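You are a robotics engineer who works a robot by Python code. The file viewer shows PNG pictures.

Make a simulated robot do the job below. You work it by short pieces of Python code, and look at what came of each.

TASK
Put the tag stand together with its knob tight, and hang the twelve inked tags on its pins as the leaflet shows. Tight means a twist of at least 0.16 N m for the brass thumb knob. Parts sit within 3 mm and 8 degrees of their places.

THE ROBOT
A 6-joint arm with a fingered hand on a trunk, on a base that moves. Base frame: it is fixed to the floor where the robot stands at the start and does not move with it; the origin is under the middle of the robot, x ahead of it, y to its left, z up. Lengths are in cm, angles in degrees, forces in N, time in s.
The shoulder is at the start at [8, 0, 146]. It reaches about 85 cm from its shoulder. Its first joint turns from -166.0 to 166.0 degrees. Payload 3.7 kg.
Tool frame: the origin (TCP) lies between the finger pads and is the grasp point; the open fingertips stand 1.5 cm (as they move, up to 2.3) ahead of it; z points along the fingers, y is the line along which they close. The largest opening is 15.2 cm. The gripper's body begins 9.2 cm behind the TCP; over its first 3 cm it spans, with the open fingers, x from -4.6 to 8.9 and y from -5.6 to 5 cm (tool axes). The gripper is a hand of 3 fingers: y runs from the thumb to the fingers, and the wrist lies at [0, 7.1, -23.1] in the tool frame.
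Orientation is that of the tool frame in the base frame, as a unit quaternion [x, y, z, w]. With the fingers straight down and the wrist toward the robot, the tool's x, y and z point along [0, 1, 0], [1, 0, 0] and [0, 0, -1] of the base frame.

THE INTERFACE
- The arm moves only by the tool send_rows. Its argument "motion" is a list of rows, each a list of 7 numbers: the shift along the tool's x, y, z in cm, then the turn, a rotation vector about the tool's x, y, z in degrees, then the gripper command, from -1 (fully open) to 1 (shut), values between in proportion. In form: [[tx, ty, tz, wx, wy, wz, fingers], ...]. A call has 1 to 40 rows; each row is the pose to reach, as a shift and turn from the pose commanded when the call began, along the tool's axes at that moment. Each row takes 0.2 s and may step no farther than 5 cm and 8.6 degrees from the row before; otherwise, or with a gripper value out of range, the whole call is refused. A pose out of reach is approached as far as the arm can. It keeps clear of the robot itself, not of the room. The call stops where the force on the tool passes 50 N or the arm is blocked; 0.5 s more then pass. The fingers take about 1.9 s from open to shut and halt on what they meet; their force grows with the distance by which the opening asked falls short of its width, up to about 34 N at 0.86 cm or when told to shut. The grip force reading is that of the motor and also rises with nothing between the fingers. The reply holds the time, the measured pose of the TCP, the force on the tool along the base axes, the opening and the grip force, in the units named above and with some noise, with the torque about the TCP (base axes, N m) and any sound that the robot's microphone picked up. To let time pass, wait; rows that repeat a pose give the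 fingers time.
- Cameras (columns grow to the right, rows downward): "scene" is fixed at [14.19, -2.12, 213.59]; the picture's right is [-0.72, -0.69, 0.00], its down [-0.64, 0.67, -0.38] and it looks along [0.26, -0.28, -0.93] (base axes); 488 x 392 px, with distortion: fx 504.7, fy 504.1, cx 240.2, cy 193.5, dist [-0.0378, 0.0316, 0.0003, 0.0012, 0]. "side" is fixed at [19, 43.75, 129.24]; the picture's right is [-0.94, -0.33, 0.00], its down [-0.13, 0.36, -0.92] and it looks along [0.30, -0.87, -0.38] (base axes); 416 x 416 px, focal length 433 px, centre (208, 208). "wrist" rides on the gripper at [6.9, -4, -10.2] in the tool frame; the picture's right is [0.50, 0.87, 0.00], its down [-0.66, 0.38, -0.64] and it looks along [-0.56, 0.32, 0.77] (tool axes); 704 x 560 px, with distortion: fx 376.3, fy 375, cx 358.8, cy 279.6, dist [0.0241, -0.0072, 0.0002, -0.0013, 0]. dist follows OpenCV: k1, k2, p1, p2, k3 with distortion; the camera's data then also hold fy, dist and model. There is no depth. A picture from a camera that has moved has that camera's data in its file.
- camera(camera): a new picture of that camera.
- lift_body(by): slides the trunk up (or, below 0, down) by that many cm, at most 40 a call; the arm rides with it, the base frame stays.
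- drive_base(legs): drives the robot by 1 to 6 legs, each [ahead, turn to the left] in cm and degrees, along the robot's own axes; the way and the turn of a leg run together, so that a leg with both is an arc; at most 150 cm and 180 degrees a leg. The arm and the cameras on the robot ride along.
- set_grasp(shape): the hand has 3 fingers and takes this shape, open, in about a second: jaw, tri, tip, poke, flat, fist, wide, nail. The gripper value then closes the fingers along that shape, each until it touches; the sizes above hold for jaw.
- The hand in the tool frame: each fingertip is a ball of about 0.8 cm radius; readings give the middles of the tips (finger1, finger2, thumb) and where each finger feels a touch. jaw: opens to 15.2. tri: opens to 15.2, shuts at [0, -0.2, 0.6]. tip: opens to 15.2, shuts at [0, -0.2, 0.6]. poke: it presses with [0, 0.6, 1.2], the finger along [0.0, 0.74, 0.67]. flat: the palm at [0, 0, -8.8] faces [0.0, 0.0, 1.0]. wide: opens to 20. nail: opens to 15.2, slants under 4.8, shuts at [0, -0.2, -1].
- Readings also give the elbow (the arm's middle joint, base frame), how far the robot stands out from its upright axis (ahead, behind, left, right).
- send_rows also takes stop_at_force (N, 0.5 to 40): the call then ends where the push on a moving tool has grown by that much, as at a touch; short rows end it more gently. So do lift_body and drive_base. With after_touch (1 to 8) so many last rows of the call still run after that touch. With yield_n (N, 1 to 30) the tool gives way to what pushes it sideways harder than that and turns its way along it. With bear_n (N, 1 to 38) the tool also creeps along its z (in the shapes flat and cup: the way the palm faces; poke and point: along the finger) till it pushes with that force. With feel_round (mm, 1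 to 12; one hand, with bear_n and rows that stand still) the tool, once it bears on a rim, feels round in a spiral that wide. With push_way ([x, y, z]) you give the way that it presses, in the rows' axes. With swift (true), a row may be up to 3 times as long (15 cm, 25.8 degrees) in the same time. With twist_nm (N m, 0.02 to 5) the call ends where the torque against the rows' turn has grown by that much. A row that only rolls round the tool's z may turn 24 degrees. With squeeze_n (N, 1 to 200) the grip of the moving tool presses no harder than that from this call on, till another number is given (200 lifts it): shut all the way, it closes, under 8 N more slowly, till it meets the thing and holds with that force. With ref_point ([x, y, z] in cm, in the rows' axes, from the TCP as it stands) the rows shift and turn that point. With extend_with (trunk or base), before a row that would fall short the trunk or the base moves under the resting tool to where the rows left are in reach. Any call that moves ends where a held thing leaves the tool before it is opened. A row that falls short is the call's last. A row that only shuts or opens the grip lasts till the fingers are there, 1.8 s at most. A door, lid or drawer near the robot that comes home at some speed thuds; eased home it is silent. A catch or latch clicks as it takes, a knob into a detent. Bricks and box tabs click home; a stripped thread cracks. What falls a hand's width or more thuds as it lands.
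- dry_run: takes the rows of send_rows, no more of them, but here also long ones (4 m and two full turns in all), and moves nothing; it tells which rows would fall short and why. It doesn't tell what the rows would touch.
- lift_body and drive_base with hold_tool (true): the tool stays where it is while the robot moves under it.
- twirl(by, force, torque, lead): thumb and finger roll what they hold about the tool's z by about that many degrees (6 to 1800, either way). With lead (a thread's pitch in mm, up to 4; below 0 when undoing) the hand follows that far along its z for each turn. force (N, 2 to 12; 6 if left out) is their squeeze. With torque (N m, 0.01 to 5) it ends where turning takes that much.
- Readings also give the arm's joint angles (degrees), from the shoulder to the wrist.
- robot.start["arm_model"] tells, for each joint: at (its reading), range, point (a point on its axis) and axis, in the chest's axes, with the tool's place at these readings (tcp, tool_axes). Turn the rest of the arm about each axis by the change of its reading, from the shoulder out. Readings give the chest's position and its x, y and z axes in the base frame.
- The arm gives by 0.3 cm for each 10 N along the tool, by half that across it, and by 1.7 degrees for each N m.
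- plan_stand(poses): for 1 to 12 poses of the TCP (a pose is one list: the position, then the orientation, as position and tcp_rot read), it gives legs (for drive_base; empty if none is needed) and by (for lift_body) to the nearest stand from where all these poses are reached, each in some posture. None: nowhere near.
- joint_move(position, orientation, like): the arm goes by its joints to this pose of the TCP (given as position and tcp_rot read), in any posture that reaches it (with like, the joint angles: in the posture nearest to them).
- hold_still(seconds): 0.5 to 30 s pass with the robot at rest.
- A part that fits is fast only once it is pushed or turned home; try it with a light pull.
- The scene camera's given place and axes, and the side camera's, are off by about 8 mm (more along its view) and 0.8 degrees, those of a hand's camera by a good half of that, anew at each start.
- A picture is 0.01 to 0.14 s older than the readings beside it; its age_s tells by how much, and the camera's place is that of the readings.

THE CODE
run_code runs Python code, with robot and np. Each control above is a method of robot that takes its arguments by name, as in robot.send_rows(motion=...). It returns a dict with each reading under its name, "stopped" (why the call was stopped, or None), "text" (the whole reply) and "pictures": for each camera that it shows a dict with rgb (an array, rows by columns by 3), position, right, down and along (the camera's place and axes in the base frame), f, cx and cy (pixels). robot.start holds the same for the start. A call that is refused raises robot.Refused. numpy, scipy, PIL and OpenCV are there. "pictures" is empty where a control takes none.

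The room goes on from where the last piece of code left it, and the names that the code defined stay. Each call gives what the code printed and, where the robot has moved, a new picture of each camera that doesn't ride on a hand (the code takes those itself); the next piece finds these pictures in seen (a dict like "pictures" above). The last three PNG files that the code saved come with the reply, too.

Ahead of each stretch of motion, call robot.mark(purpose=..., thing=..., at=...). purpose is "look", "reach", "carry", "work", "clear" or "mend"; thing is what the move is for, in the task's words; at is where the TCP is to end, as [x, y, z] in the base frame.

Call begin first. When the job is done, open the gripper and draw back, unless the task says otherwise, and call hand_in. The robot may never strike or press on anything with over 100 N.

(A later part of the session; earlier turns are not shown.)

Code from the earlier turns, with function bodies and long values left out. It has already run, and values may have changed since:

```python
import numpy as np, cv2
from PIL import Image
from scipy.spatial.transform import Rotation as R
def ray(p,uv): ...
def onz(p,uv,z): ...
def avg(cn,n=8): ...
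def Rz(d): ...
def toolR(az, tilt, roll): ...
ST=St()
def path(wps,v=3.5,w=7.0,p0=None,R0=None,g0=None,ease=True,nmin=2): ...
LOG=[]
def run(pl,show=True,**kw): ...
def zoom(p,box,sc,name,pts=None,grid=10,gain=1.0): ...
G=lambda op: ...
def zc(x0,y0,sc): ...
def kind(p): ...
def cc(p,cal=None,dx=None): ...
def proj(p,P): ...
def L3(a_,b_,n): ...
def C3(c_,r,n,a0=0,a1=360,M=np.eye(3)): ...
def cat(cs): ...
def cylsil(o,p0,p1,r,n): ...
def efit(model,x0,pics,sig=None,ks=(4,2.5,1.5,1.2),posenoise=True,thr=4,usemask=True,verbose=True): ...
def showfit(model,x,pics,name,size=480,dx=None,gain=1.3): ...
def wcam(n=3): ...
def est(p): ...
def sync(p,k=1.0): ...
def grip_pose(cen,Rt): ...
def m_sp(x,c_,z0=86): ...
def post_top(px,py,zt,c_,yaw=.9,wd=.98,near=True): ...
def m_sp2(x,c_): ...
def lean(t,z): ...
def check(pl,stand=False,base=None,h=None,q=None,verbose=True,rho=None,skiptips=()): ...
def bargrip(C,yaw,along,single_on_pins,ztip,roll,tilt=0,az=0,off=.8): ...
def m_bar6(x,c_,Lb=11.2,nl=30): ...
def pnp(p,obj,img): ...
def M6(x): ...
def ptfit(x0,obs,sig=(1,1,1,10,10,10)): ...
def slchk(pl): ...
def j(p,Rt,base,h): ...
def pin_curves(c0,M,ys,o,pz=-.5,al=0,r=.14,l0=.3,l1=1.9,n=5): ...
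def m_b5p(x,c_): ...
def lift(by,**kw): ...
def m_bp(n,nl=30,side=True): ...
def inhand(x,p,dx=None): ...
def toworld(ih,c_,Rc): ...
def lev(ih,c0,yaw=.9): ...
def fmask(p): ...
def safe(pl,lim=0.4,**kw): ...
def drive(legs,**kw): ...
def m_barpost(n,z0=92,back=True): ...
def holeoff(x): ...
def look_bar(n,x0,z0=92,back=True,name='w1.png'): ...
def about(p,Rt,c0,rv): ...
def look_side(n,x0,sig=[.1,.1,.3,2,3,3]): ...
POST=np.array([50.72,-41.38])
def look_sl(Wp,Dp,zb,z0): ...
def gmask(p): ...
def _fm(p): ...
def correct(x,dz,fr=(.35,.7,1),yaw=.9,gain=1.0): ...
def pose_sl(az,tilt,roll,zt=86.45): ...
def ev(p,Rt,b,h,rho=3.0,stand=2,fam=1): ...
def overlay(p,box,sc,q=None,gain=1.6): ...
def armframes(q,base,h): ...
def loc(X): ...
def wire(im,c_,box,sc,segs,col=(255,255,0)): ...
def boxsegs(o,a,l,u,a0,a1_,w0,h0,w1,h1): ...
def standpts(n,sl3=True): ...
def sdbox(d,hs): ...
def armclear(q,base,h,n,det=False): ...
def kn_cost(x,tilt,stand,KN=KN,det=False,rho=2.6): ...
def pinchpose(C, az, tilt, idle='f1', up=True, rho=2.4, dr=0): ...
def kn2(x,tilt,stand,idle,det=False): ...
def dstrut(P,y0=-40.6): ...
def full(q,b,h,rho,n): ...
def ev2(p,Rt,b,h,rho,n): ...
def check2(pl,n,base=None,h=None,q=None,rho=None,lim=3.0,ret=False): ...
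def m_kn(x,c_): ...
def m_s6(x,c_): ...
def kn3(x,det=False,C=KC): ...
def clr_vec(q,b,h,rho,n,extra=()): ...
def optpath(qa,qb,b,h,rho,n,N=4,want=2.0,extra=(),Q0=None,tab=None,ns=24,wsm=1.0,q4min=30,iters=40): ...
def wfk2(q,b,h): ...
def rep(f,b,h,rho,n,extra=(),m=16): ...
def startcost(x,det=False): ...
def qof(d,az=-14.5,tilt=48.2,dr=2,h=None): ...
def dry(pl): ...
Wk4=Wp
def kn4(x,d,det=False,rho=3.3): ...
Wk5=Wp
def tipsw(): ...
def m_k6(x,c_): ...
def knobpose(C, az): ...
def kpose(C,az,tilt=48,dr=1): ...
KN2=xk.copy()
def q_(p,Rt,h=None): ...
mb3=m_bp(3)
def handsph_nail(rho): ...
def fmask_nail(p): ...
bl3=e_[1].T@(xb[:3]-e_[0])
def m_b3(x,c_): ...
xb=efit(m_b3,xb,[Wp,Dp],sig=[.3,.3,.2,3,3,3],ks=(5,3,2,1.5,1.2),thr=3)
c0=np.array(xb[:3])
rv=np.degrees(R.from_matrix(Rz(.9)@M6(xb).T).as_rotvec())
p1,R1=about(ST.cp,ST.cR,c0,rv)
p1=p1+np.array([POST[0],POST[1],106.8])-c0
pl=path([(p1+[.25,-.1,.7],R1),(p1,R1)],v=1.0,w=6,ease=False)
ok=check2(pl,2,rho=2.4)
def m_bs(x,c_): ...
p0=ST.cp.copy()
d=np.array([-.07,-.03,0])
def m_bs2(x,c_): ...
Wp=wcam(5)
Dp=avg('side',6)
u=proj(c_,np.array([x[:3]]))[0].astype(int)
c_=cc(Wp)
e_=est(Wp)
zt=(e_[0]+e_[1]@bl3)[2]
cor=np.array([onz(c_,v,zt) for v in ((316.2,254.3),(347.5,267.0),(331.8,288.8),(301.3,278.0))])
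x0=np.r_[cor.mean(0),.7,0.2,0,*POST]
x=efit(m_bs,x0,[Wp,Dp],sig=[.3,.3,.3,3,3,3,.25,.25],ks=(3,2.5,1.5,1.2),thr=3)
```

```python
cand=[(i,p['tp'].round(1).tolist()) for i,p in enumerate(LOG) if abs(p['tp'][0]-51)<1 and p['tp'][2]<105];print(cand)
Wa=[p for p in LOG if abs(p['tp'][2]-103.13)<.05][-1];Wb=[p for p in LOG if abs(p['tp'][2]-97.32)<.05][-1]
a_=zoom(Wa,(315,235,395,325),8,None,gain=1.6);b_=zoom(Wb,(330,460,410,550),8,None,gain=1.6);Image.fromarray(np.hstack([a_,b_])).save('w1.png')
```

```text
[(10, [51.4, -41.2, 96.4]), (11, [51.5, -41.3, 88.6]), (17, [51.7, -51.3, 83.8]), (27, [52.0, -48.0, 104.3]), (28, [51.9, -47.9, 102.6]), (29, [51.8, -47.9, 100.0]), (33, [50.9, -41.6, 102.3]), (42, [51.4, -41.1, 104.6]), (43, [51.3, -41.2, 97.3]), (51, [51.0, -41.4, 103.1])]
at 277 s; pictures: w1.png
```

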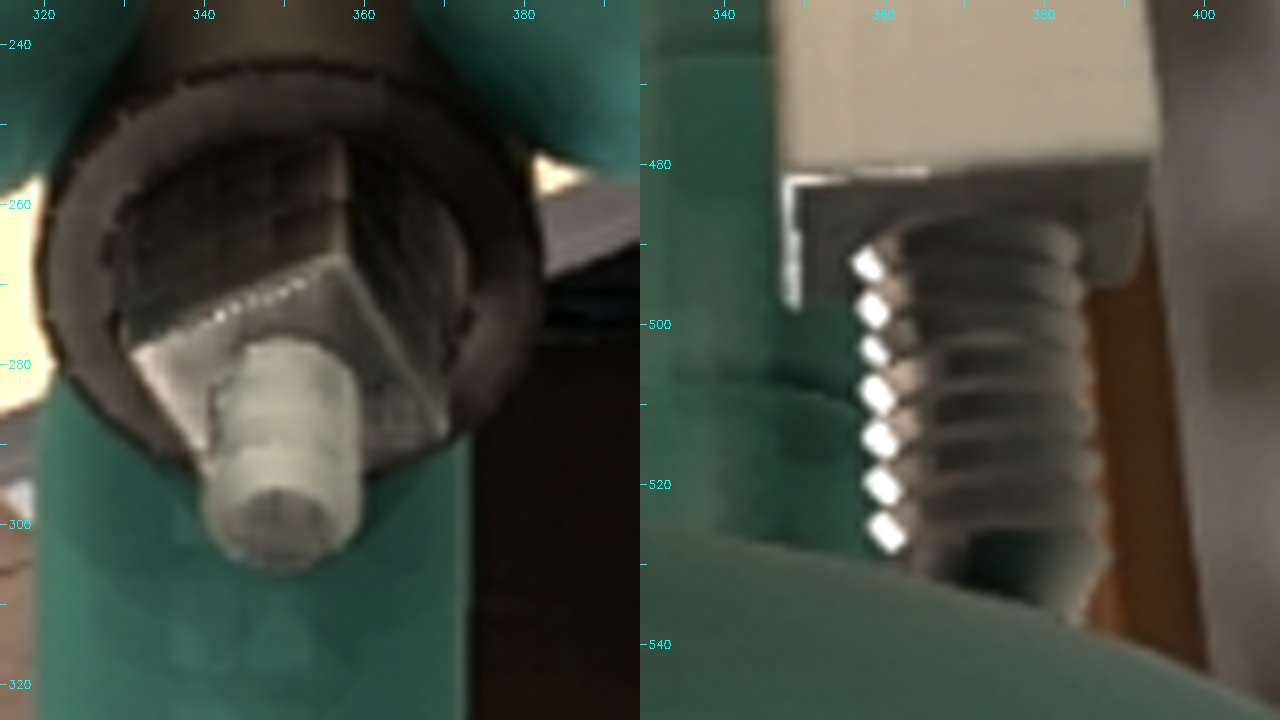

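```python
ca=cc(Wa);z8=zc(315,235,8)
for zs in (104.35,104.42,104.5):
    cr=np.array([onz(ca,z8(*v),zs) for v in ((130,355),(342,253),(451,430))]);cen=(cr[0]+cr[2])/2
    o,v=ray(ca,z8(281,526));t=((cen[:2]-o[:2])@v[:2])/(v[:2]@v[:2]);print(zs,np.linalg.norm(np.diff(cr,axis=0),axis=1).round(3),cen.round(2),'top',(o+t*v).round(2))
cb=cc(Wb);z8b=zc(330-80,460,8)
zz=[]
for Y in (263,312,350,392,437,486,530):
    o,v=ray(cb,z8b(868+(Y-263)*.07,Y));t=(50.85-o[0])/v[0];zz.append((o+t*v)[2])
print(np.round(zz,2),np.diff(zz).round(3))
```

```text
104.35 [0.976 0.958] [ 50.66 -41.27 104.35] top [ 50.67 -41.25 105.25]
104.42 [0.969 0.951] [ 50.7  -41.29 104.42] top [ 50.71 -41.27 105.31]
104.5 [0.961 0.944] [ 50.75 -41.32 104.5 ] top [ 50.76 -41.3  105.38]
[104.58 104.7  104.78 104.88 104.98 105.09 105.18] [0.116 0.088 0.096 0.101 0.107 0.094]
at 277 s; pictures: none, as the robot has not moved
```

```python
def studoff(Wp,guess):
    g=Wp['rgb'].astype(float).mean(2);sub=g[250:300,295:352];m=(sub>235)
    from scipy import ndimage as ndi
    lab,n=ndi.label(m);k=1+np.argmax([(lab==i+1).sum() for i in range(n)]);v,u=np.nonzero(lab==k);uv=(u.mean()+295,v.mean()+250)
    c_=cc(Wp);e_=est(Wp);zt=(e_[0]+e_[1]@bl3)[2]
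    cor=np.array([onz(c_,v,zt) for v in ((316.2,254.3),(347.5,267.0),(331.8,288.8),(301.3,278.0))]).mean(0)
    print('stud px',np.round(uv,1),len(u),'bar top',zt.round(2),'offset',(cor-onz(c_,uv,105.33)).round(3))
p0=ST.cp.copy();d=np.array([.04,.12,0])
r=run([(p0+d*.6,ST.cR,1),(p0+d+[0,0,-.08],ST.cR,1)])
Wp=wcam(5);studoff(Wp,None);zoom(Wp,(285,225,365,305),10,'w1.png',gain=1.5);None
```

```text
{'stopped': None, 'time_s': 278.0, 'position': [50.09, -41.33, 104.36], 'contact_force': [-0.7, 0.2, -0.2], 'moment': [0.02, -0.01, -0.02], 'opening': 2.65, 'grasp_force': 4.8, 'fingertips': [[1.62, 0.89, -1.01], [-1.72, 0.99, -1.16], [-0.05, -2.49, -1.01]], 'joint angles': [11.8, 26.8, 0.0, 92.1, 10.0, -85.0, 164.4], 'chest position': [-4.25, -27.18, 147.24]}
    touch: [[1.58, 0.31, -1.0], [-1.7, 0.4, -1.13], [0.01, -1.93, -0.95]]
    joints allow a turn about the tool's z of: [0.0, -80.0]
  err [ 0.11 -0.01 -0.09] [ 0.03  0.1  -0.06]
Traceback (most recent call last):
  File "code163", line 10, in <module>
    Wp=wcam(5);studoff(Wp,None);zoom(Wp,(285,225,365,305),10,'w1.png',gain=1.5);None
               ~~~~~~~^^^^^^^^^
  File "code163", line 4, in studoff
    lab,n=ndi.label(m);k=1+np.argmax([(lab==i+1).sum() for i in range(n)]);v,u=np.nonzero(lab==k);uv=(u.mean()+295,v.mean()+250)
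                           ~~~~~~~~~^^^^^^^^^^^^^^^^^^^^^^^^^^^^^^^^^^^^^^
ValueError: attempt to get argmax of an empty sequence
at 278 s; pictures: scene, side
```

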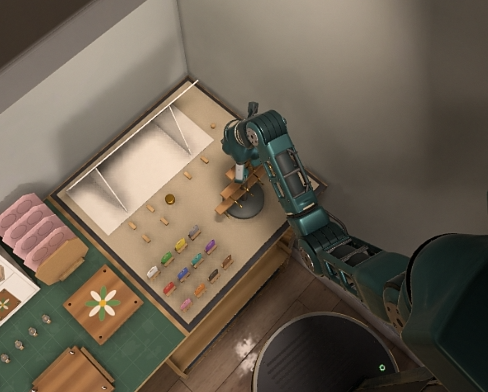

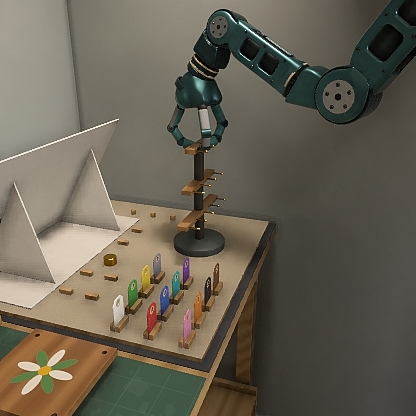

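```python
zoom(Wp,(285,225,365,305),10,'w1.png',gain=1.8);None
```

```text
at 278 s; pictures: w1.png
```

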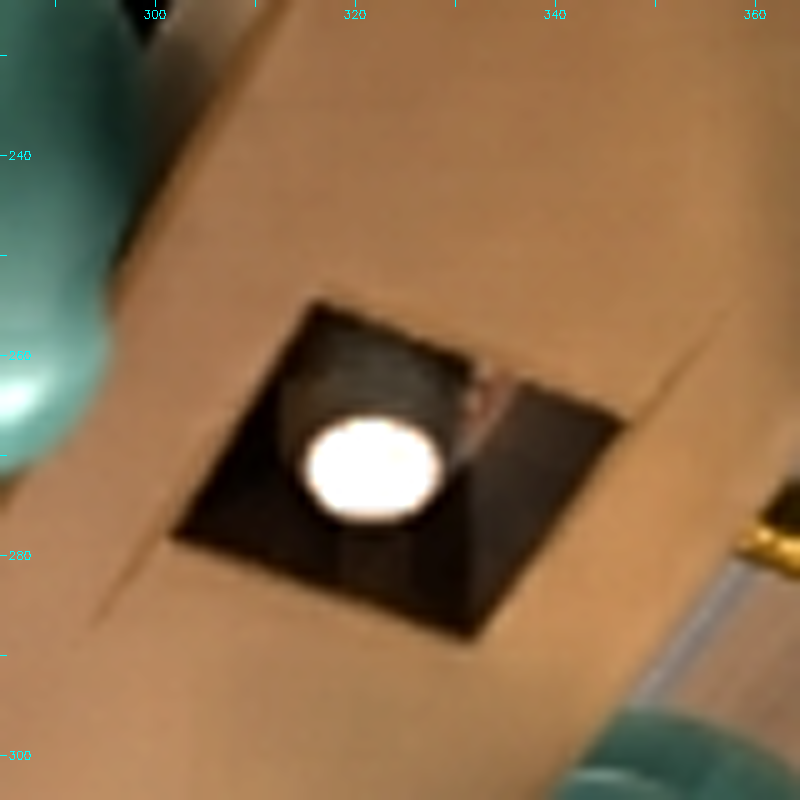

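```python
c_=cc(Wp);e_=est(Wp);zt=(e_[0]+e_[1]@bl3)[2]
cor=np.array([onz(c_,v,zt) for v in ((316.2,254.3),(347.5,267.0),(331.8,288.8),(301.3,278.0))]).mean(0)
for zs in (105.3,105.4): print(zt.round(2),(cor-onz(c_,(321.8,271.4),zs)).round(3))
p0=ST.cp.copy();d=np.array([.01,.07,0])
r=run([(p0+d+[0,0,-dz],ST.cR,1) for dz in (.1,.25,.45,.65,.85,1.05)],stop_at_force=2)
Wp=wcam(5);zoom(Wp,(285,225,365,305),10,'w1.png',gain=1.8);Dp=avg('side',6)
x0=x.copy();x0[:3]=est(Wp)[0]+est(Wp)[1]@bl3
x=efit(m_bs,x0,[Wp,Dp],sig=[.3,.3,.3,3,3,3,.25,.25],ks=(3,2.5,1.5,1.2),thr=3);showfit(m_bs,x,[Wp,Dp],'w2.png',740,dx=efit.dx);print(holeoff(np.r_[x,104.42]))
```

```text
105.49 [-0.015 -0.144  0.187]
105.49 [-0.054 -0.065  0.087]
{'stopped': "stopped in row 6: the force on the tool changed by as much as was asked; the commanded pose now lies on the row's line, as far along as the tool got", 'time_s': 279.8, 'position': [50.04, -41.35, 103.54], 'contact_force': [0.1, 0.0, 0.7], 'moment': [-0.01, -0.05, 0.01], 'opening': 2.75, 'grasp_force': 4.8, 'fingertips': [[1.62, 0.89, -1.01], [-1.72, 0.99, -1.16], [0.02, -2.49, -1.16]], 'joint angles': [11.7, 26.4, 0.0, 91.0, 10.0, -83.5, 164.2], 'chest position': [-4.25, -27.18, 147.23]}
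    touch: [[1.63, 0.26, -0.98], [-1.67, 0.46, -1.1], [-0.07, -1.92, -0.92]]
    joints allow a turn about the tool's z of: [0.0, -80.0]
    stopped in row 6: the force on the tool changed by as much as was asked; the commanded pose now lies on the row's line, as far along as the tool got
  err [ 0.05 -0.1   0.14] [ 0.03  0.1  -0.06]
x [50.88, -41.335, 104.642, 0.944, 0.453, -0.049, 50.719, -41.444] 
 sd [0.051, 0.059, 0.051, 0.123, 0.148, 0.332, 0.094, 0.231] [(63, 174, 0.2), (150, 184, 0.26)]
[ 0.16119657  0.1169591  -0.77797404]
at 280 s; pictures: scene, side, w1.png, w2.png
```

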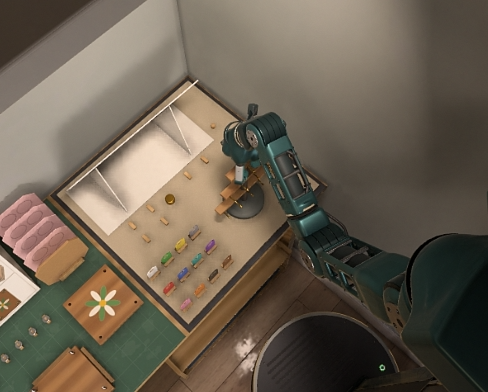

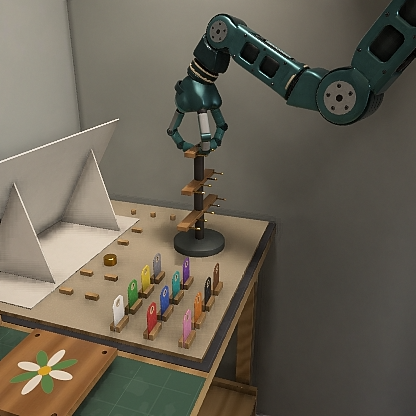

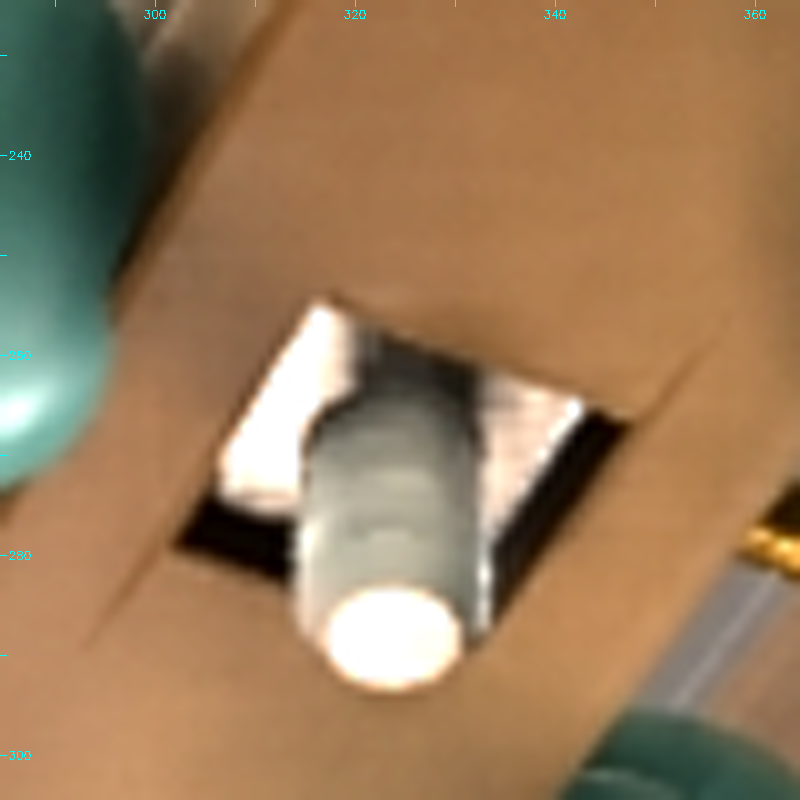

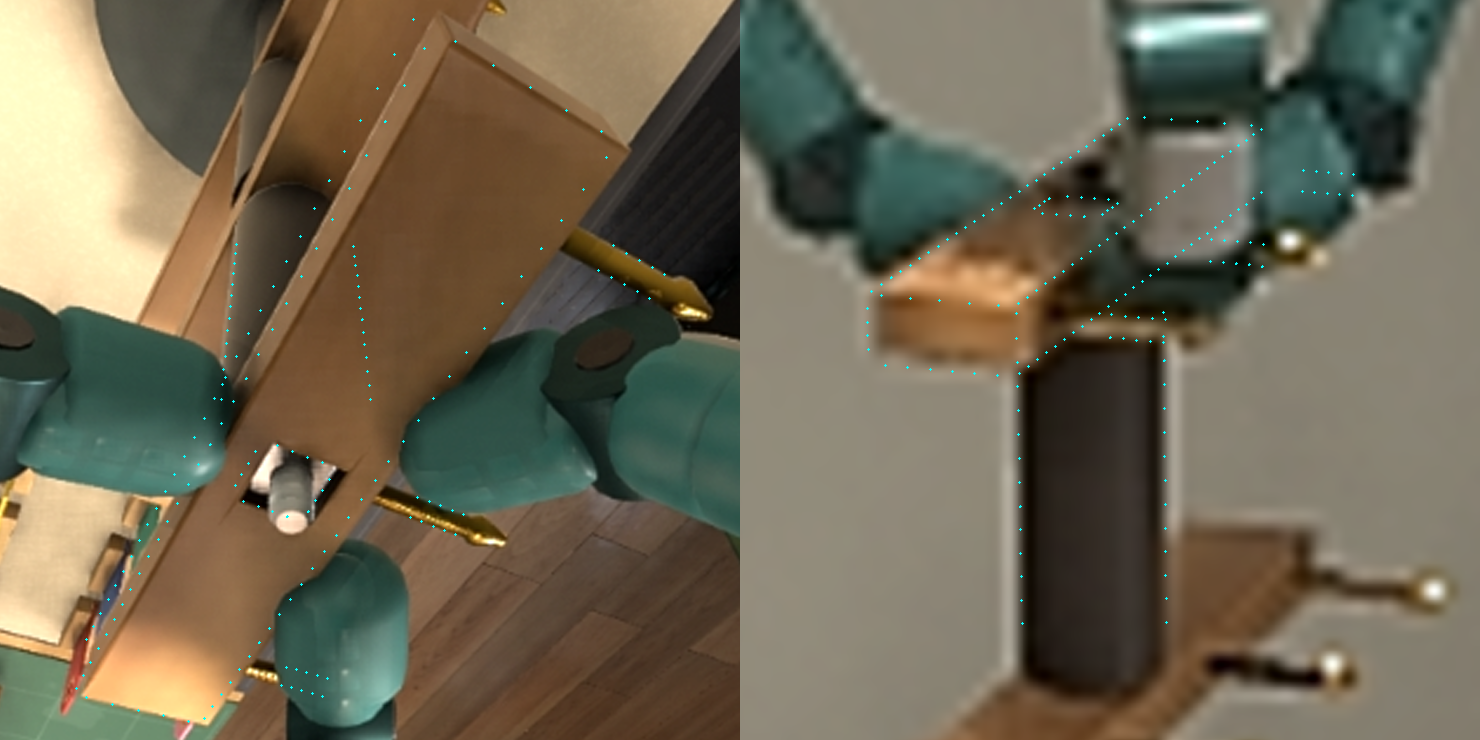

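```python
b=ST.base;p0=ST.cp.copy();R0_=ST.cR.copy()
pl1=[(p0,R0_,G(3.4)),(p0,R0_,G(4.0)),(p0+[0,0,.3],R0_,G(4.1))]+path([(p0+[0,0,3.6],R0_,G(4.1))],v=1.4,p0=p0+[0,0,.3],g0=G(4.1),ease=False)
RN=toolR(0,0,200);pN=np.array([65.9,-26.8,104.2])
pl2=path([(np.array([55,-37,107.6]),toolR(0,0,188)),(pN,RN,G(4.2))],v=3.0,p0=pl1[-1][0],R0=R0_,g0=G(4.1))
ok=check2(pl1[-1:]+pl2,3);assert ok
for dh in (0,8,14,20.5): print(dh,ev2(pN-[0,0,dh],RN,b,ST.h-dh,3.0,3))
print(ev2(np.r_[pN[:2],81.1],RN,b,ST.h-20.5,3.0,3))
```

```text
11 rows; qmin [ -5.  29.   0.  41.  10. -90. 154.] qmax [ 12.  53.   0.  95.  16. -56. 165.] end [ -5.  53.   0.  41.  16. -56. 154.] 
   {'easel': (1.5, 44, 10), 'post': (2.2, 48, 0), 'bars': (2.7, 48, 0)}
0 [([-5.0, 53.0, 0.0, 41.0, 16.0, -56.0, 154.0], {'easel': (1.4, 44)})]
8 [([-5.0, 53.0, 0.0, 41.0, 16.0, -56.0, 154.0], {'easel': (-0.0, 19)})]
14 [([-5.0, 53.0, 0.0, 41.0, 16.0, -56.0, 154.0], {'easel': (2.2, 20)})]
20.5 [([-5.0, 53.0, 0.0, 41.0, 16.0, -56.0, 154.0], {'table': (2.8, 39)})]
[([-5.0, 54.0, 0.0, 32.0, 18.0, -49.0, 152.0], {'table': (0.2, 39)})]
at 280 s; pictures: none, as the robot has not moved
```

```python
pN=np.array([62.3,-26.2,106.5])
pl2=path([(np.array([54.5,-36.5,107.6]),toolR(0,0,188)),(pN,RN,G(4.2))],v=3.0,p0=pl1[-1][0],R0=R0_,g0=G(4.1))
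ok=check2(pl1[-1:]+pl2,3);assert ok
for dh in (0,5,8,11,14,17,20.2): print(dh,ev2(pN-[0,0,dh],RN,b,ST.h-dh,3.0,3))
pl3=path([(np.array([65.3,-26.7,84.2]),RN),(np.array([65.9,-26.8,83.2]),RN),(np.array([65.9,-26.8,81.2]),RN)],v=1.5,p0=pN-[0,0,20.2],R0=RN,g0=G(4.2));check2(pl3,3,h=ST.h-20.2,q=check2.q)
```

```text
10 rows; qmin [ -6.  29.   0.  65.  10. -90. 159.] qmax [ 12.  43.   0.  95.  14. -70. 165.] end [ -6.  43.   0.  65.  14. -70. 159.] 
   {'post': (2.2, 48, 0), 'bars': (2.7, 48, 0)}
0 [([-6.0, 43.0, 0.0, 65.0, 14.0, -70.0, 159.0], {})]
5 [([-6.0, 43.0, 0.0, 65.0, 14.0, -70.0, 159.0], {})]
8 [([-6.0, 43.0, 0.0, 65.0, 14.0, -70.0, 159.0], {})]
11 [([-6.0, 43.0, 0.0, 65.0, 14.0, -70.0, 159.0], {})]
14 [([-6.0, 43.0, 0.0, 65.0, 14.0, -70.0, 159.0], {})]
17 [([-6.0, 43.0, 0.0, 65.0, 14.0, -70.0, 159.0], {})]
20.2 [([-6.0, 43.0, 0.0, 65.0, 14.0, -70.0, 159.0], {})]
7 rows; qmin [ -5.  44.   0.  31.  14. -69. 151.] qmax [ -5.  54.   0.  62.  18. -49. 159.] end [ -5.  54.   0.  31.  18. -49. 151.] 
   {'table': (0.3, 39, 6)}
at 280 s; pictures: none, as the robot has not moved
```

```python
robot.mark(purpose='clear',thing='short bar',at=[float(v) for v in pl1[-1][0]])
r=run(pl1)
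Dp=avg('side',5);Sp=avg('scene',4)
mb3.back=True
xb=efit(mb3,[*POST,104.65,.9,0,0],[Dp,Sp],sig=[.1,.1,.3,2,3,3],ks=(2,2,2,1.5,1.2),thr=3);showfit(mb3,xb,[Dp,Sp],'w2.png',600,dx=efit.dx)
robot.mark(purpose='reach',thing='brass thumb knob',at=[65.9,-26.8,81.2])
r=run(pl2);assert not r['stopped']
r=lift(-20.6)
Wp=wcam();Image.fromarray(Wp['rgb']).save('w1.png');Dp=avg('side',5)
xk=efit(m_kn,KN2,[Wp,Dp],sig=[.3,.3,.04,.04,.01],ks=(6,4,3,2,1.5,1.2),thr=3);print(efit.dx.round(2))
```

```text
{'stopped': None, 'time_s': 282.4, 'position': [49.97, -41.36, 107.3], 'contact_force': [0.0, 0.5, 0.0], 'moment': [-0.02, 0.01, -0.05], 'opening': 3.99, 'grasp_force': 0.2, 'fingertips': [[2.48, 1.34, -1.09], [-2.33, 1.4, -1.0], [0.02, -2.87, -0.97]], 'joint angles': [11.9, 28.7, 0.0, 95.6, 10.1, -90.3, 165.3], 'chest position': [-4.26, -27.19, 147.23]}
    joints allow a turn about the tool's z of: [0.0, -70.0]
  err [-0.07 -0.01  0.16] [-0.  0. -0.]
x [50.75, -41.467, 104.513, 0.424, -0.552, 0.188] 
 sd [0.061, 0.073, 0.09, 0.306, 0.243, 0.641] [(135, 146, 0.2), (102, 146, 0.3)]
{'stopped': None, 'time_s': 284.7, 'position': [62.38, -26.14, 106.6], 'contact_force': [-0.1, 0.3, -0.1], 'moment': [-0.03, -0.01, 0.04], 'opening': 4.06, 'grasp_force': 0.0, 'fingertips': [[2.52, 1.5, -0.93], [-2.47, 1.52, -0.86], [0.02, -2.87, -0.97]], 'joint angles': [-5.6, 43.2, 0.0, 65.1, 13.8, -70.7, 159.4], 'chest position': [-4.25, -27.17, 147.23]}
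    joints allow a turn about the tool's z of: [10.0, -60.0]
  err [0.08 0.06 0.1 ] [ 0.03 -0.16 -0.05]
lift None 126.97 [ 62.33 -26.14  86.1 ] [ 0.03  0.06 -0.14]
x [65.855, -26.785, 82.77, 81.07, 1.36] 
 sd [0.055, 0.059, 0.03, 0.032, 0.007] [(39, 48, 0.31), (48, 48, 0.1)]
[[ 0.    0.03 -0.05  0.   -0.   -0.  ]
 [ 0.    0.03  0.   -0.    0.   -0.  ]]
at 288 s; pictures: scene, side, w2.png, w1.png
```

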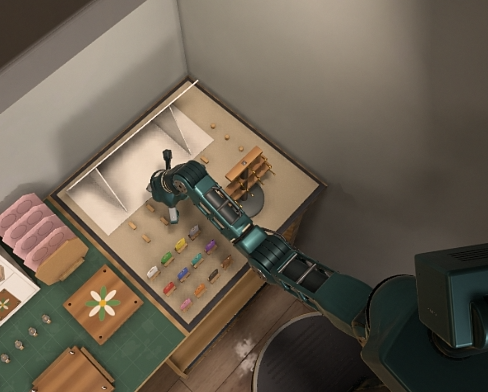

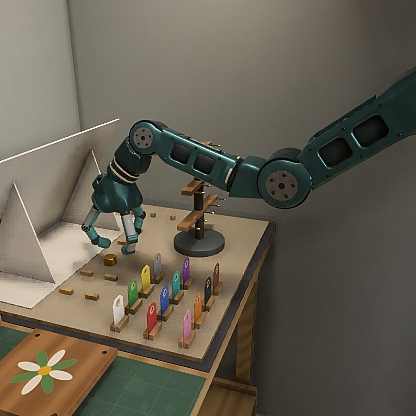

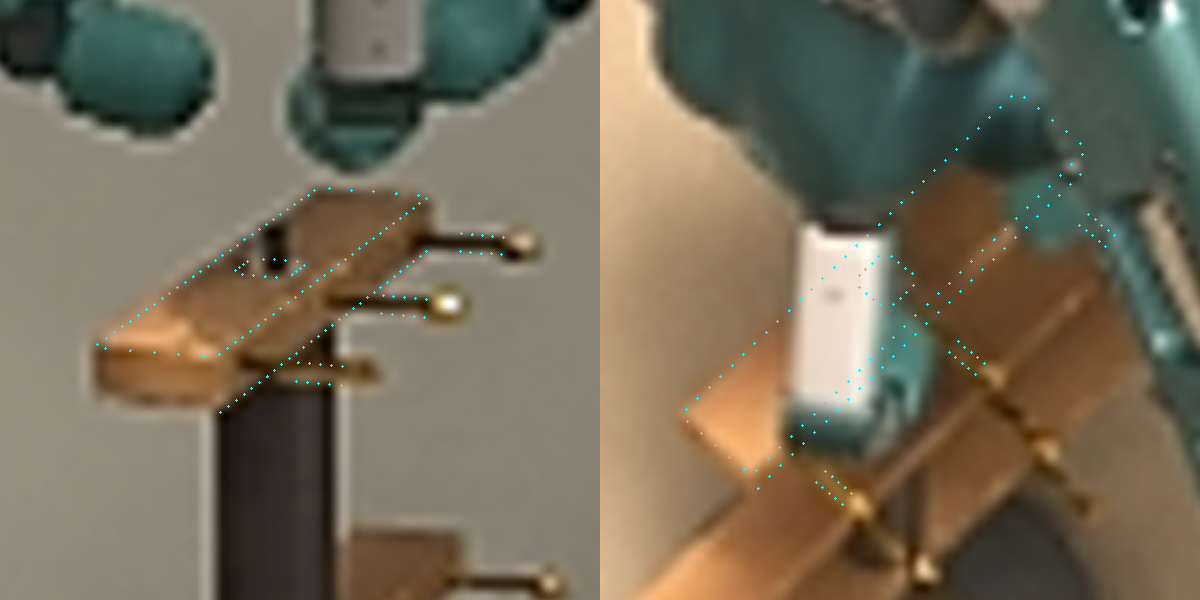

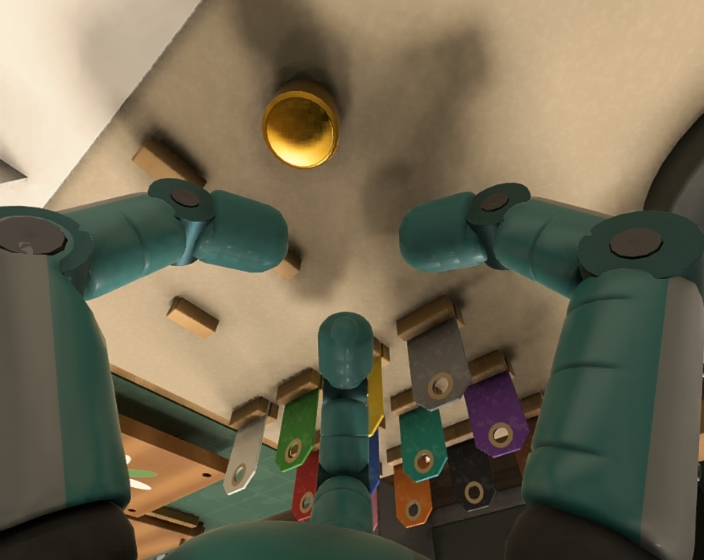

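```python
Wt1=Wp
sync(Wp);kc=np.array([xk[0],xk[1],0.])
pl=path([(kc+[-.7,.1,83.9],RN),(kc+[0,0,82.7],RN),(kc+[0,0,81.25],RN)],v=1.3)
ok=check2(pl,3);assert ok
r=run(pl,stop_at_force=4)
Wp=wcam();Image.fromarray(Wp['rgb']).save('w1.png');Wt2=Wp
xk=efit(m_kn,xk,[Wp],sig=[.3,.3,.02,.02,.005],ks=(6,4,3,2,1.5,1.2),thr=3);e_=est(Wp);print(e_[0],xk[:2]-e_[0][:2],tipsw().round(2))
```

```text
7 rows; qmin [ -5.  44.   0.  32.  14. -69. 151.] qmax [ -5.  54.   0.  62.  18. -49. 159.] end [ -5.  54.   0.  32.  18. -49. 151.] 
   {'table': (0.4, 39, 6)}
{'stopped': None, 'time_s': 290.9, 'position': [65.94, -26.83, 81.28], 'contact_force': [0.7, -0.1, -0.2], 'moment': [-0.01, 0.02, -0.01], 'opening': 4.06, 'grasp_force': 0.0, 'fingertips': [[2.52, 1.5, -0.93], [-2.47, 1.52, -0.86], [0.02, -2.87, -0.97]], 'joint angles': [-4.8, 53.5, 0.0, 33.5, 18.0, -50.3, 151.5], 'chest position': [-4.11, -27.13, 126.81]}
    joints allow a turn about the tool's z of: [10.0, -10.0]
  err [ 0.08 -0.04  0.03] [ 0.12 -0.23  0.2 ]
x [65.852, -26.644, 82.783, 81.059, 1.36] 
 sd [0.065, 0.064, 0.016, 0.018, 0.005] [(44, 48, 0.35)]
[ 65.9419871  -26.71123374  81.25212483] [-0.08987081  0.06771344] [[ 65.4  -29.71  82.2 ]
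 [ 63.66 -25.04  82.13]
 [ 68.64 -25.86  82.26]]
at 291 s; pictures: scene, side, w1.png
```

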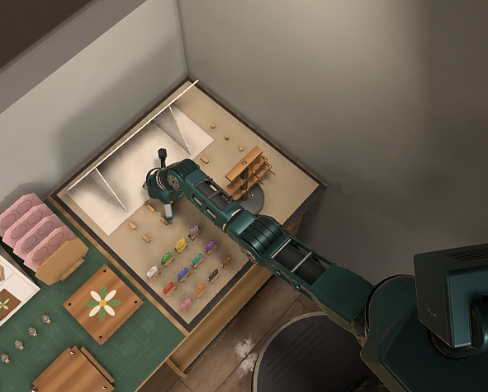

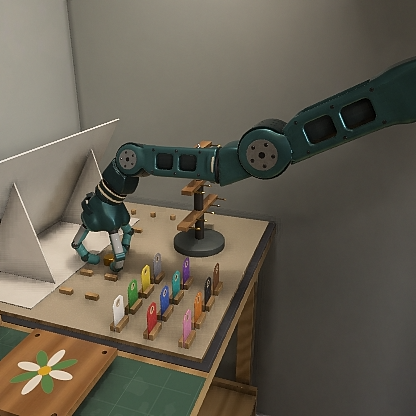

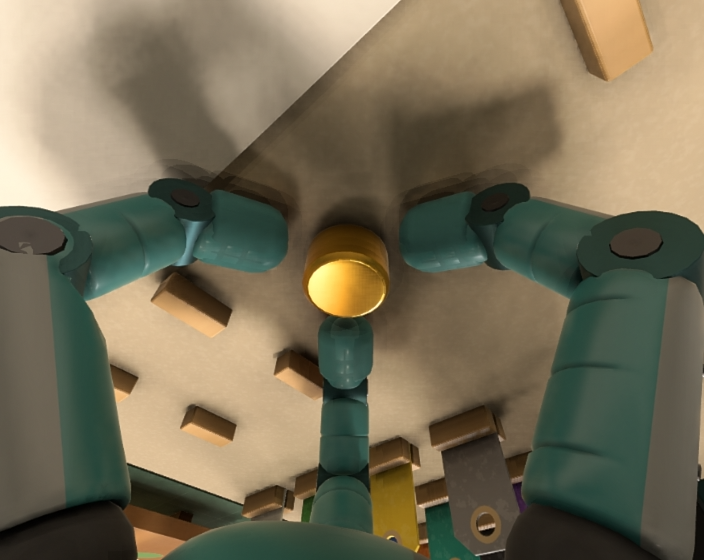

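```python
p1=ST.cp+[-.06,.03,-.05]
r=run([(p1,ST.cR,ST.g),(p1,ST.cR,1),(p1,ST.cR,1),(p1,ST.cR,1)],squeeze_n=6)
robot.mark(purpose='carry',thing='brass thumb knob',at=[50.7,-41.4,105.4])
pl=path([(p1+[0,0,1.2],RN),(np.array([62.3,-26.2,86.3]),RN)],v=1.6)
ok=check2(pl,3,rho=2.2);assert ok
r=run(pl);assert r['grasp_force']>3 and not r['stopped']
r=lift(20.4)
Wp=wcam();Dp=avg('side',5);e_=est(Wp)
x=efit(m_k6,[*e_[0][:2],e_[0][2]+.7,0,0],[Wp,Dp],sig=[.2,.2,.2,5,5],ks=(6,4,3,2,1.5,1.2),thr=3);showfit(m_k6,x,[Wp,Dp],'w2.png',600,dx=efit.dx);print(efit.dx.round(2),e_[1].T@(x[:3]-e_[0]))
```

```text
{'stopped': None, 'time_s': 292.6, 'position': [65.8, -26.76, 81.26], 'contact_force': [0.6, 0.0, 0.6], 'moment': [-0.01, 0.02, -0.02], 'opening': 2.4, 'grasp_force': 4.5, 'fingertips': [[1.82, 1.06, -0.98], [-1.49, 0.9, -1.02], [0.01, -2.14, -1.01]], 'joint angles': [-4.9, 53.0, 0.0, 34.4, 17.9, -50.7, 151.6], 'chest position': [-4.12, -27.13, 126.81]}
    mean force: [-0.05, -0.34, 0.02]
    touch: [[1.26, 0.72, -1.02], [-0.98, 0.51, -1.04], [0.1, -1.51, -1.06]]
    joints allow a turn about the tool's z of: [10.0, -10.0]
  err [ 0.   -0.    0.06] [ 0.12 -0.23  0.2 ]
7 rows; qmin [ -5.  43.   0.  36.  14. -71. 153.] qmax [ -5.  53.   0.  65.  17. -52. 159.] end [ -5.  43.   0.  65.  14. -71. 159.] 
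   {'table': (0.8, 39, 0)}
{'stopped': None, 'time_s': 294.5, 'position': [62.21, -26.29, 86.32], 'contact_force': [0.4, 0.5, -0.9], 'moment': [-0.01, 0.02, 0.03], 'opening': 2.38, 'grasp_force': 5.6, 'fingertips': [[1.82, 1.06, -0.98], [-1.49, 0.9, -1.02], [0.01, -2.11, -0.92]], 'joint angles': [-5.5, 43.3, 0.0, 65.6, 13.9, -71.3, 159.0], 'chest position': [-4.12, -27.13, 126.81]}
    touch: [[1.27, 0.68, -1.11], [-1.02, 0.54, -0.94], [0.11, -1.57, -1.12]]
    joints allow a turn about the tool's z of: [10.0, -60.0]
  err [-0.09 -0.09  0.02] [-0.16 -0.03  0.2 ]
lift None 146.86 [ 62.41 -26.27 106.55] [ 0.11 -0.07  0.2 ]
x [62.414, -26.193, 107.408, 6.105, 1.624] 
 sd [0.054, 0.058, 0.052, 0.509, 0.57] [(42, 72, 0.29), (32, 48, 0.56)]
[[ 0.04 -0.    0.01  0.    0.01 -0.  ]
 [-0.06  0.01 -0.02 -0.   -0.01 -0.  ]] [-0.05442184 -0.01001145 -0.80515691]
at 298 s; pictures: scene, side, w2.png
```

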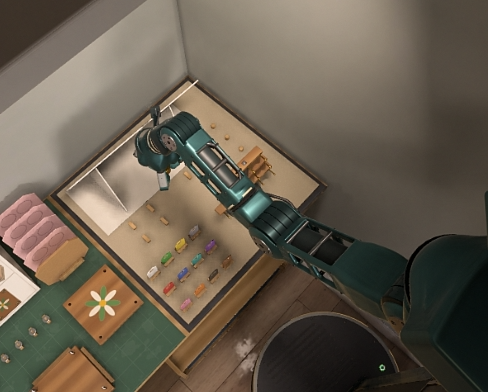

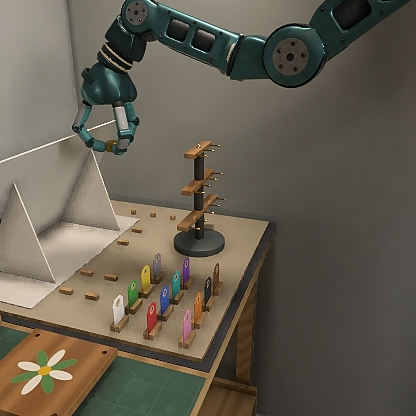

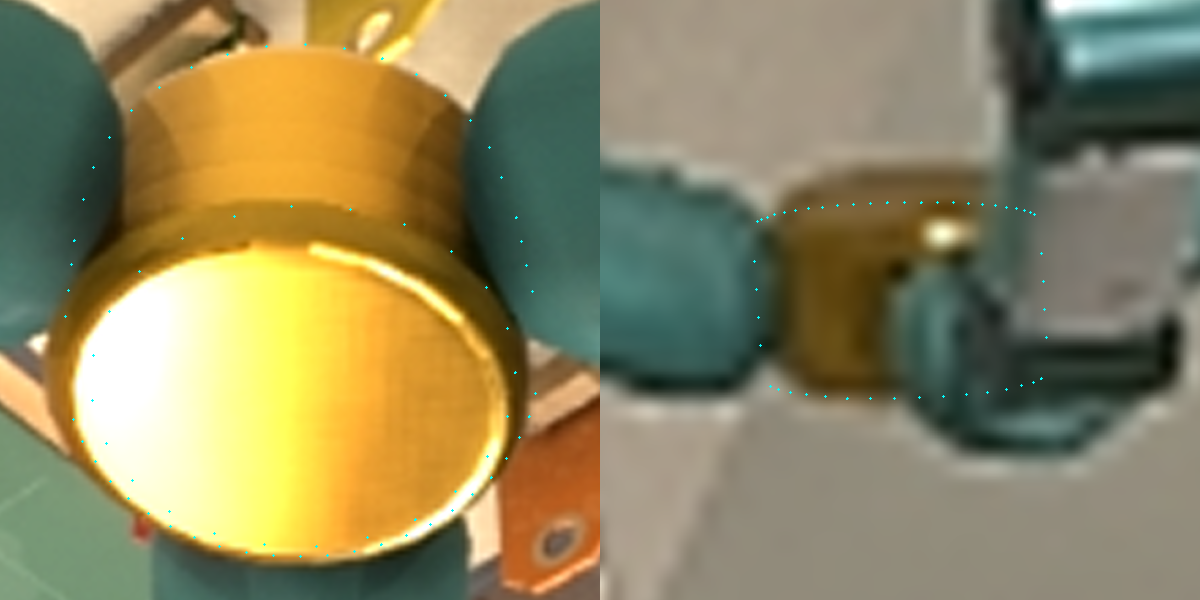

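```python
def knob_curves(c0,M,o,R_=1.4,H=1.8,f=.2,top=True,n=40):
    d=M.T@(o-c0);out=[]
    a0=np.arctan2(d[1],d[0]);P=[];T=[]
    for sg in (1,-1):
        # silhouette of the fillet torus at the top (sg=1) or bottom
        th=np.linspace(0,2*np.pi,n,endpoint=False)
        def pt(th):
            er=np.c_[np.cos(th),np.sin(th),0*th];C=er*(R_-f)+[0,0,sg*(H/2-f)];v=d-C
            vr=(v*er).sum(1);vz=v[:,2];L=np.hypot(vr,vz);base=np.arctan2(vz,vr);best=None;res=[]
            for s in (1,-1):
                ph=base+s*np.arccos(f/L);res.append(ph)
            ph=np.where((np.cos(res[0])>0)&(np.sin(res[0])*sg>0),res[0],res[1]);ok=(np.cos(ph)>0)&(np.sin(ph)*sg>0)
            return C+f*(er*np.cos(ph)[:,None]+np.outer(np.sin(ph),[0,0,1])),ok
        rng=(97,263) if sg*d[2]>0 else (-80,80)
        th=a0+np.radians(np.linspace(*rng,n//2));p,ok=pt(th);p2,_=pt(th+1e-3);t=(p2-p);t/=np.linalg.norm(t,axis=1)[:,None]
        out.append((c0+p@M.T,t@M.T))
    out+=cylsil(o,c0-M[:,2]*(H/2-f),c0+M[:,2]*(H/2-f),R_,5)
    if top: out.append(C3(c0+M[:,2]*H/2,R_-f-.02,28,M=M))
    return cat(out)
def m_ks(x,c_): return knob_curves(np.array([x[0],x[1],81.06+x[3]/2]),np.eye(3),c_['position'],x[2],x[3],x[4],top=kind(c_)=='w')
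for pics,c in (([Wk4,Wk5],[81.0,-52.85]),([Wt1,Wt2],[65.85,-26.75])):
    xs=efit(m_ks,[*c,1.39,1.8,.2],pics,sig=[.3,.3,.1,.2,.1],ks=(3,2,1.5,1.2),thr=3)
showfit(m_ks,xs,pics,'w1.png',600,dx=efit.dx,gain=1)
def m_k7(x,c_): return knob_curves(np.array(x[:3]),R.from_rotvec(np.radians([x[3],x[4],0])).as_matrix(),c_['position'],*xs[2:],top=kind(c_)=='w')
x=efit(m_k7,[*e_[0][:2],e_[0][2]+.75,0,0],[Wp],sig=[.2,.2,.2,5,5],ks=(6,4,3,2,1.5,1.2),thr=3);showfit(m_k7,x,[Wp,Dp],'w2.png',600,dx=[efit.dx[0],np.zeros(6)],gain=1);print(efit.dx.round(2),e_[1].T@(x[:3]-e_[0]))
```

```text
x [81.014, -52.865, 1.359, 1.774, 0.143] 
 sd [0.052, 0.053, 0.007, 0.028, 0.008] [(72, 78, 0.25), (55, 78, 0.3)]
x [65.876, -26.691, 1.342, 1.779, 0.123] 
 sd [0.046, 0.047, 0.006, 0.016, 0.005] [(69, 78, 0.26), (68, 78, 0.31)]
x [62.509, -26.193, 107.537, -0.809, -1.165] 
 sd [0.06, 0.06, 0.061, 0.371, 0.371] [(49, 78, 0.18)]
[[ 0.01 -0.01  0.01  0.    0.    0.  ]] [-0.02103268 -0.09901017 -0.93392846]
at 298 s; pictures: w1.png, w2.png
```

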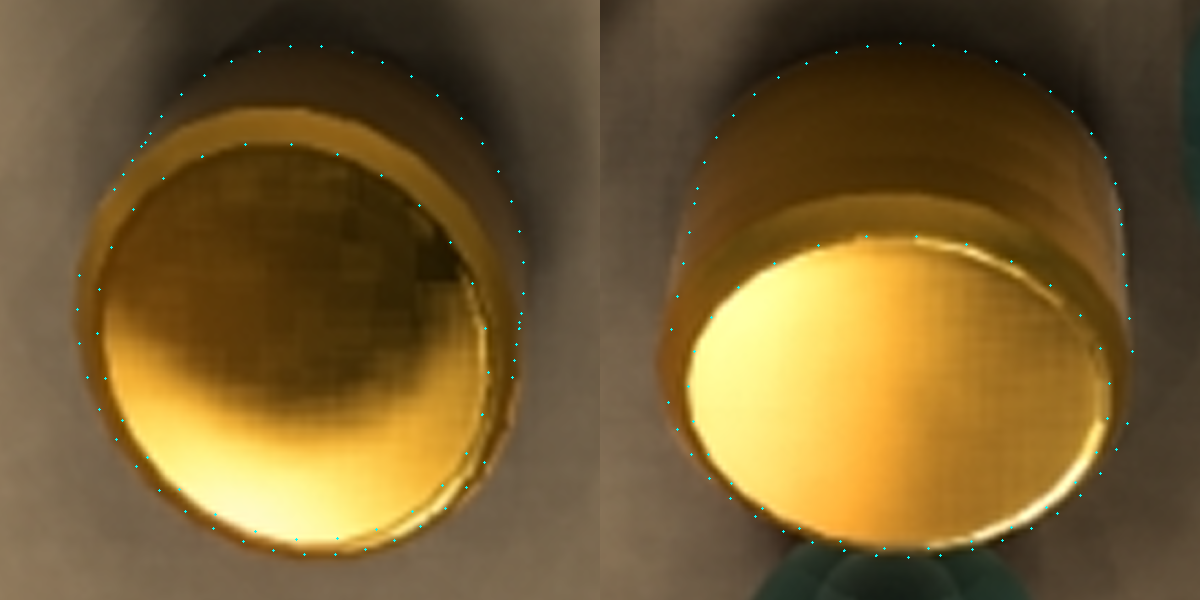

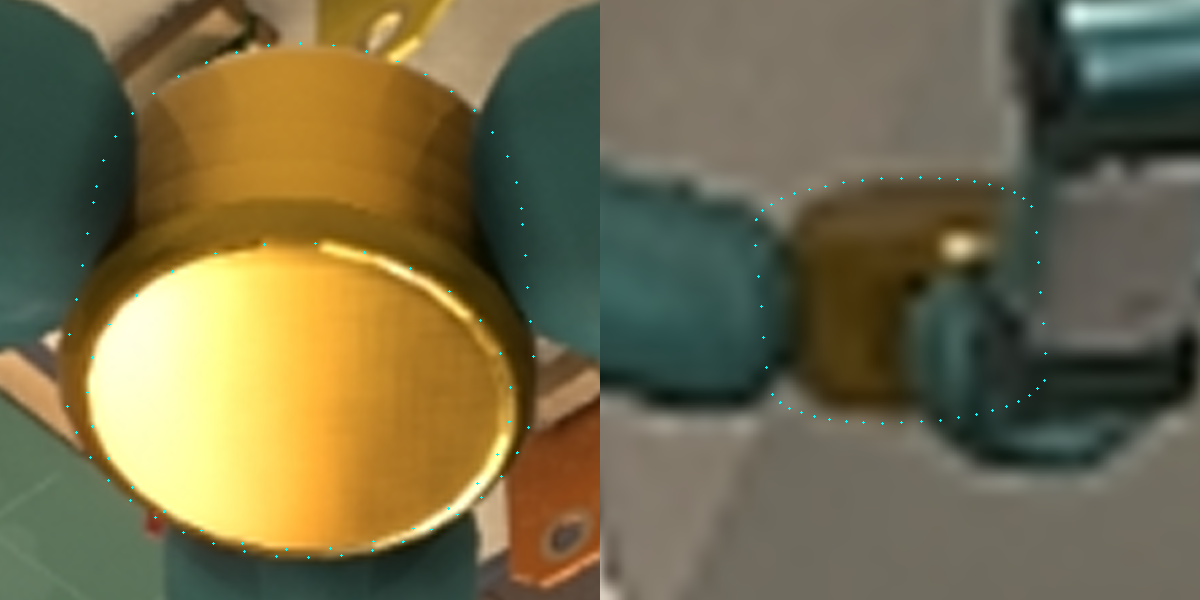

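```python
sync(Wp);kl2=np.array([-.02,-.08,-.88])
RW=toolR(0,0,240);pW=np.array([POST[0],POST[1],105.75+.89])-RW@kl2+[.1,0,0];print(pW,ev2(pW,RW,ST.base,ST.h,2.2,3))
pl=path([(pW+[3,4,1.2],toolR(0,0,228)),(pW+[.3,.5,.6],RW),(pW,RW)],v=2.6)
ok=check2(pl,3,rho=2.2);assert ok
r=run(pl)
def m_kb(x,c_):
    # x: knob centre, knob tilt, bar x,y,top z, yaw
    o=c_['position'];cs=[knob_curves(np.array(x[:3]),R.from_rotvec(np.radians([x[3],x[4],0])).as_matrix(),o,1.335,1.78,.125,top=kind(c_)=='w')]
    mb3.back=True;cs.append(mb3([x[5],x[6],x[7],x[8],0,0],c_))
    if kind(c_)=='D': cs+=cylsil(o,[x[5],x[6],98],[x[5],x[6],103.0],1.09,14)
    return cat(cs)
Wp=wcam(5);Dp=avg('side',8);e_=est(Wp);Image.fromarray(Wp['rgb']).save('w1.png')
x=efit(m_kb,[*(e_[0]+e_[1]@kl2),0,0,*POST,104.6,.6],[Wp,Dp],sig=[.2,.2,.1,1,1,.2,.2,.1,1],ks=(6,4,3,2,1.5,1.2),thr=3);showfit(m_kb,x,[Wp,Dp],'w2.png',740,dx=efit.dx,gain=1.2);print(efit.dx.round(2),x[:3]-x[5:8])
```

```text
[ 50.79732051 -41.45928203 105.76      ] [([18.0, 35.0, 0.0, 81.0, 42.0, -106.0, 111.0], {'post': (1.2, 48), 'bars': (1.4, 48)})]
10 rows; qmin [  -5.   35.    0.   68.   15. -106.  111.] qmax [ 18.  42.   0.  82.  42. -73. 157.] end [  18.   35.    0.   81.   42. -106.  111.] 
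   {'post': (1.2, 48, 9), 'bars': (1.4, 48, 9)}
{'stopped': None, 'time_s': 300.1, 'position': [50.78, -41.36, 105.65], 'contact_force': [0.3, 0.8, -0.4], 'moment': [-0.01, 0.0, 0.0], 'opening': 2.4, 'grasp_force': 6.9, 'fingertips': [[1.82, 1.06, -0.98], [-1.46, 0.96, -1.01], [0.05, -2.07, -1.13]], 'joint angles': [18.1, 34.8, 0.0, 80.2, 41.5, -105.3, 110.8], 'chest position': [-3.99, -27.17, 146.87]}
    touch: [[1.16, 0.78, -1.13], [-1.09, 0.56, -1.09], [0.06, -1.51, -1.05]]
    joints allow a turn about the tool's z of: [60.0, -20.0]
  err [-0.02  0.1  -0.11] [ 0.08 -0.14 -0.13]
x [50.831, -41.383, 106.524, -0.323, -1.242, 50.695, -41.413, 104.581, 0.466] 
 sd [0.05, 0.055, 0.042, 0.392, 0.296, 0.05, 0.057, 0.044, 0.119] [(103, 224, 0.25), (200, 224, 0.16)]
[[-0.01  0.01  0.05  0.01 -0.01  0.  ]
 [-0.07 -0.06 -0.01  0.01 -0.01 -0.  ]] [0.13688985 0.02974486 1.94276344]
at 300 s; pictures: scene, side, w1.png, w2.png
```

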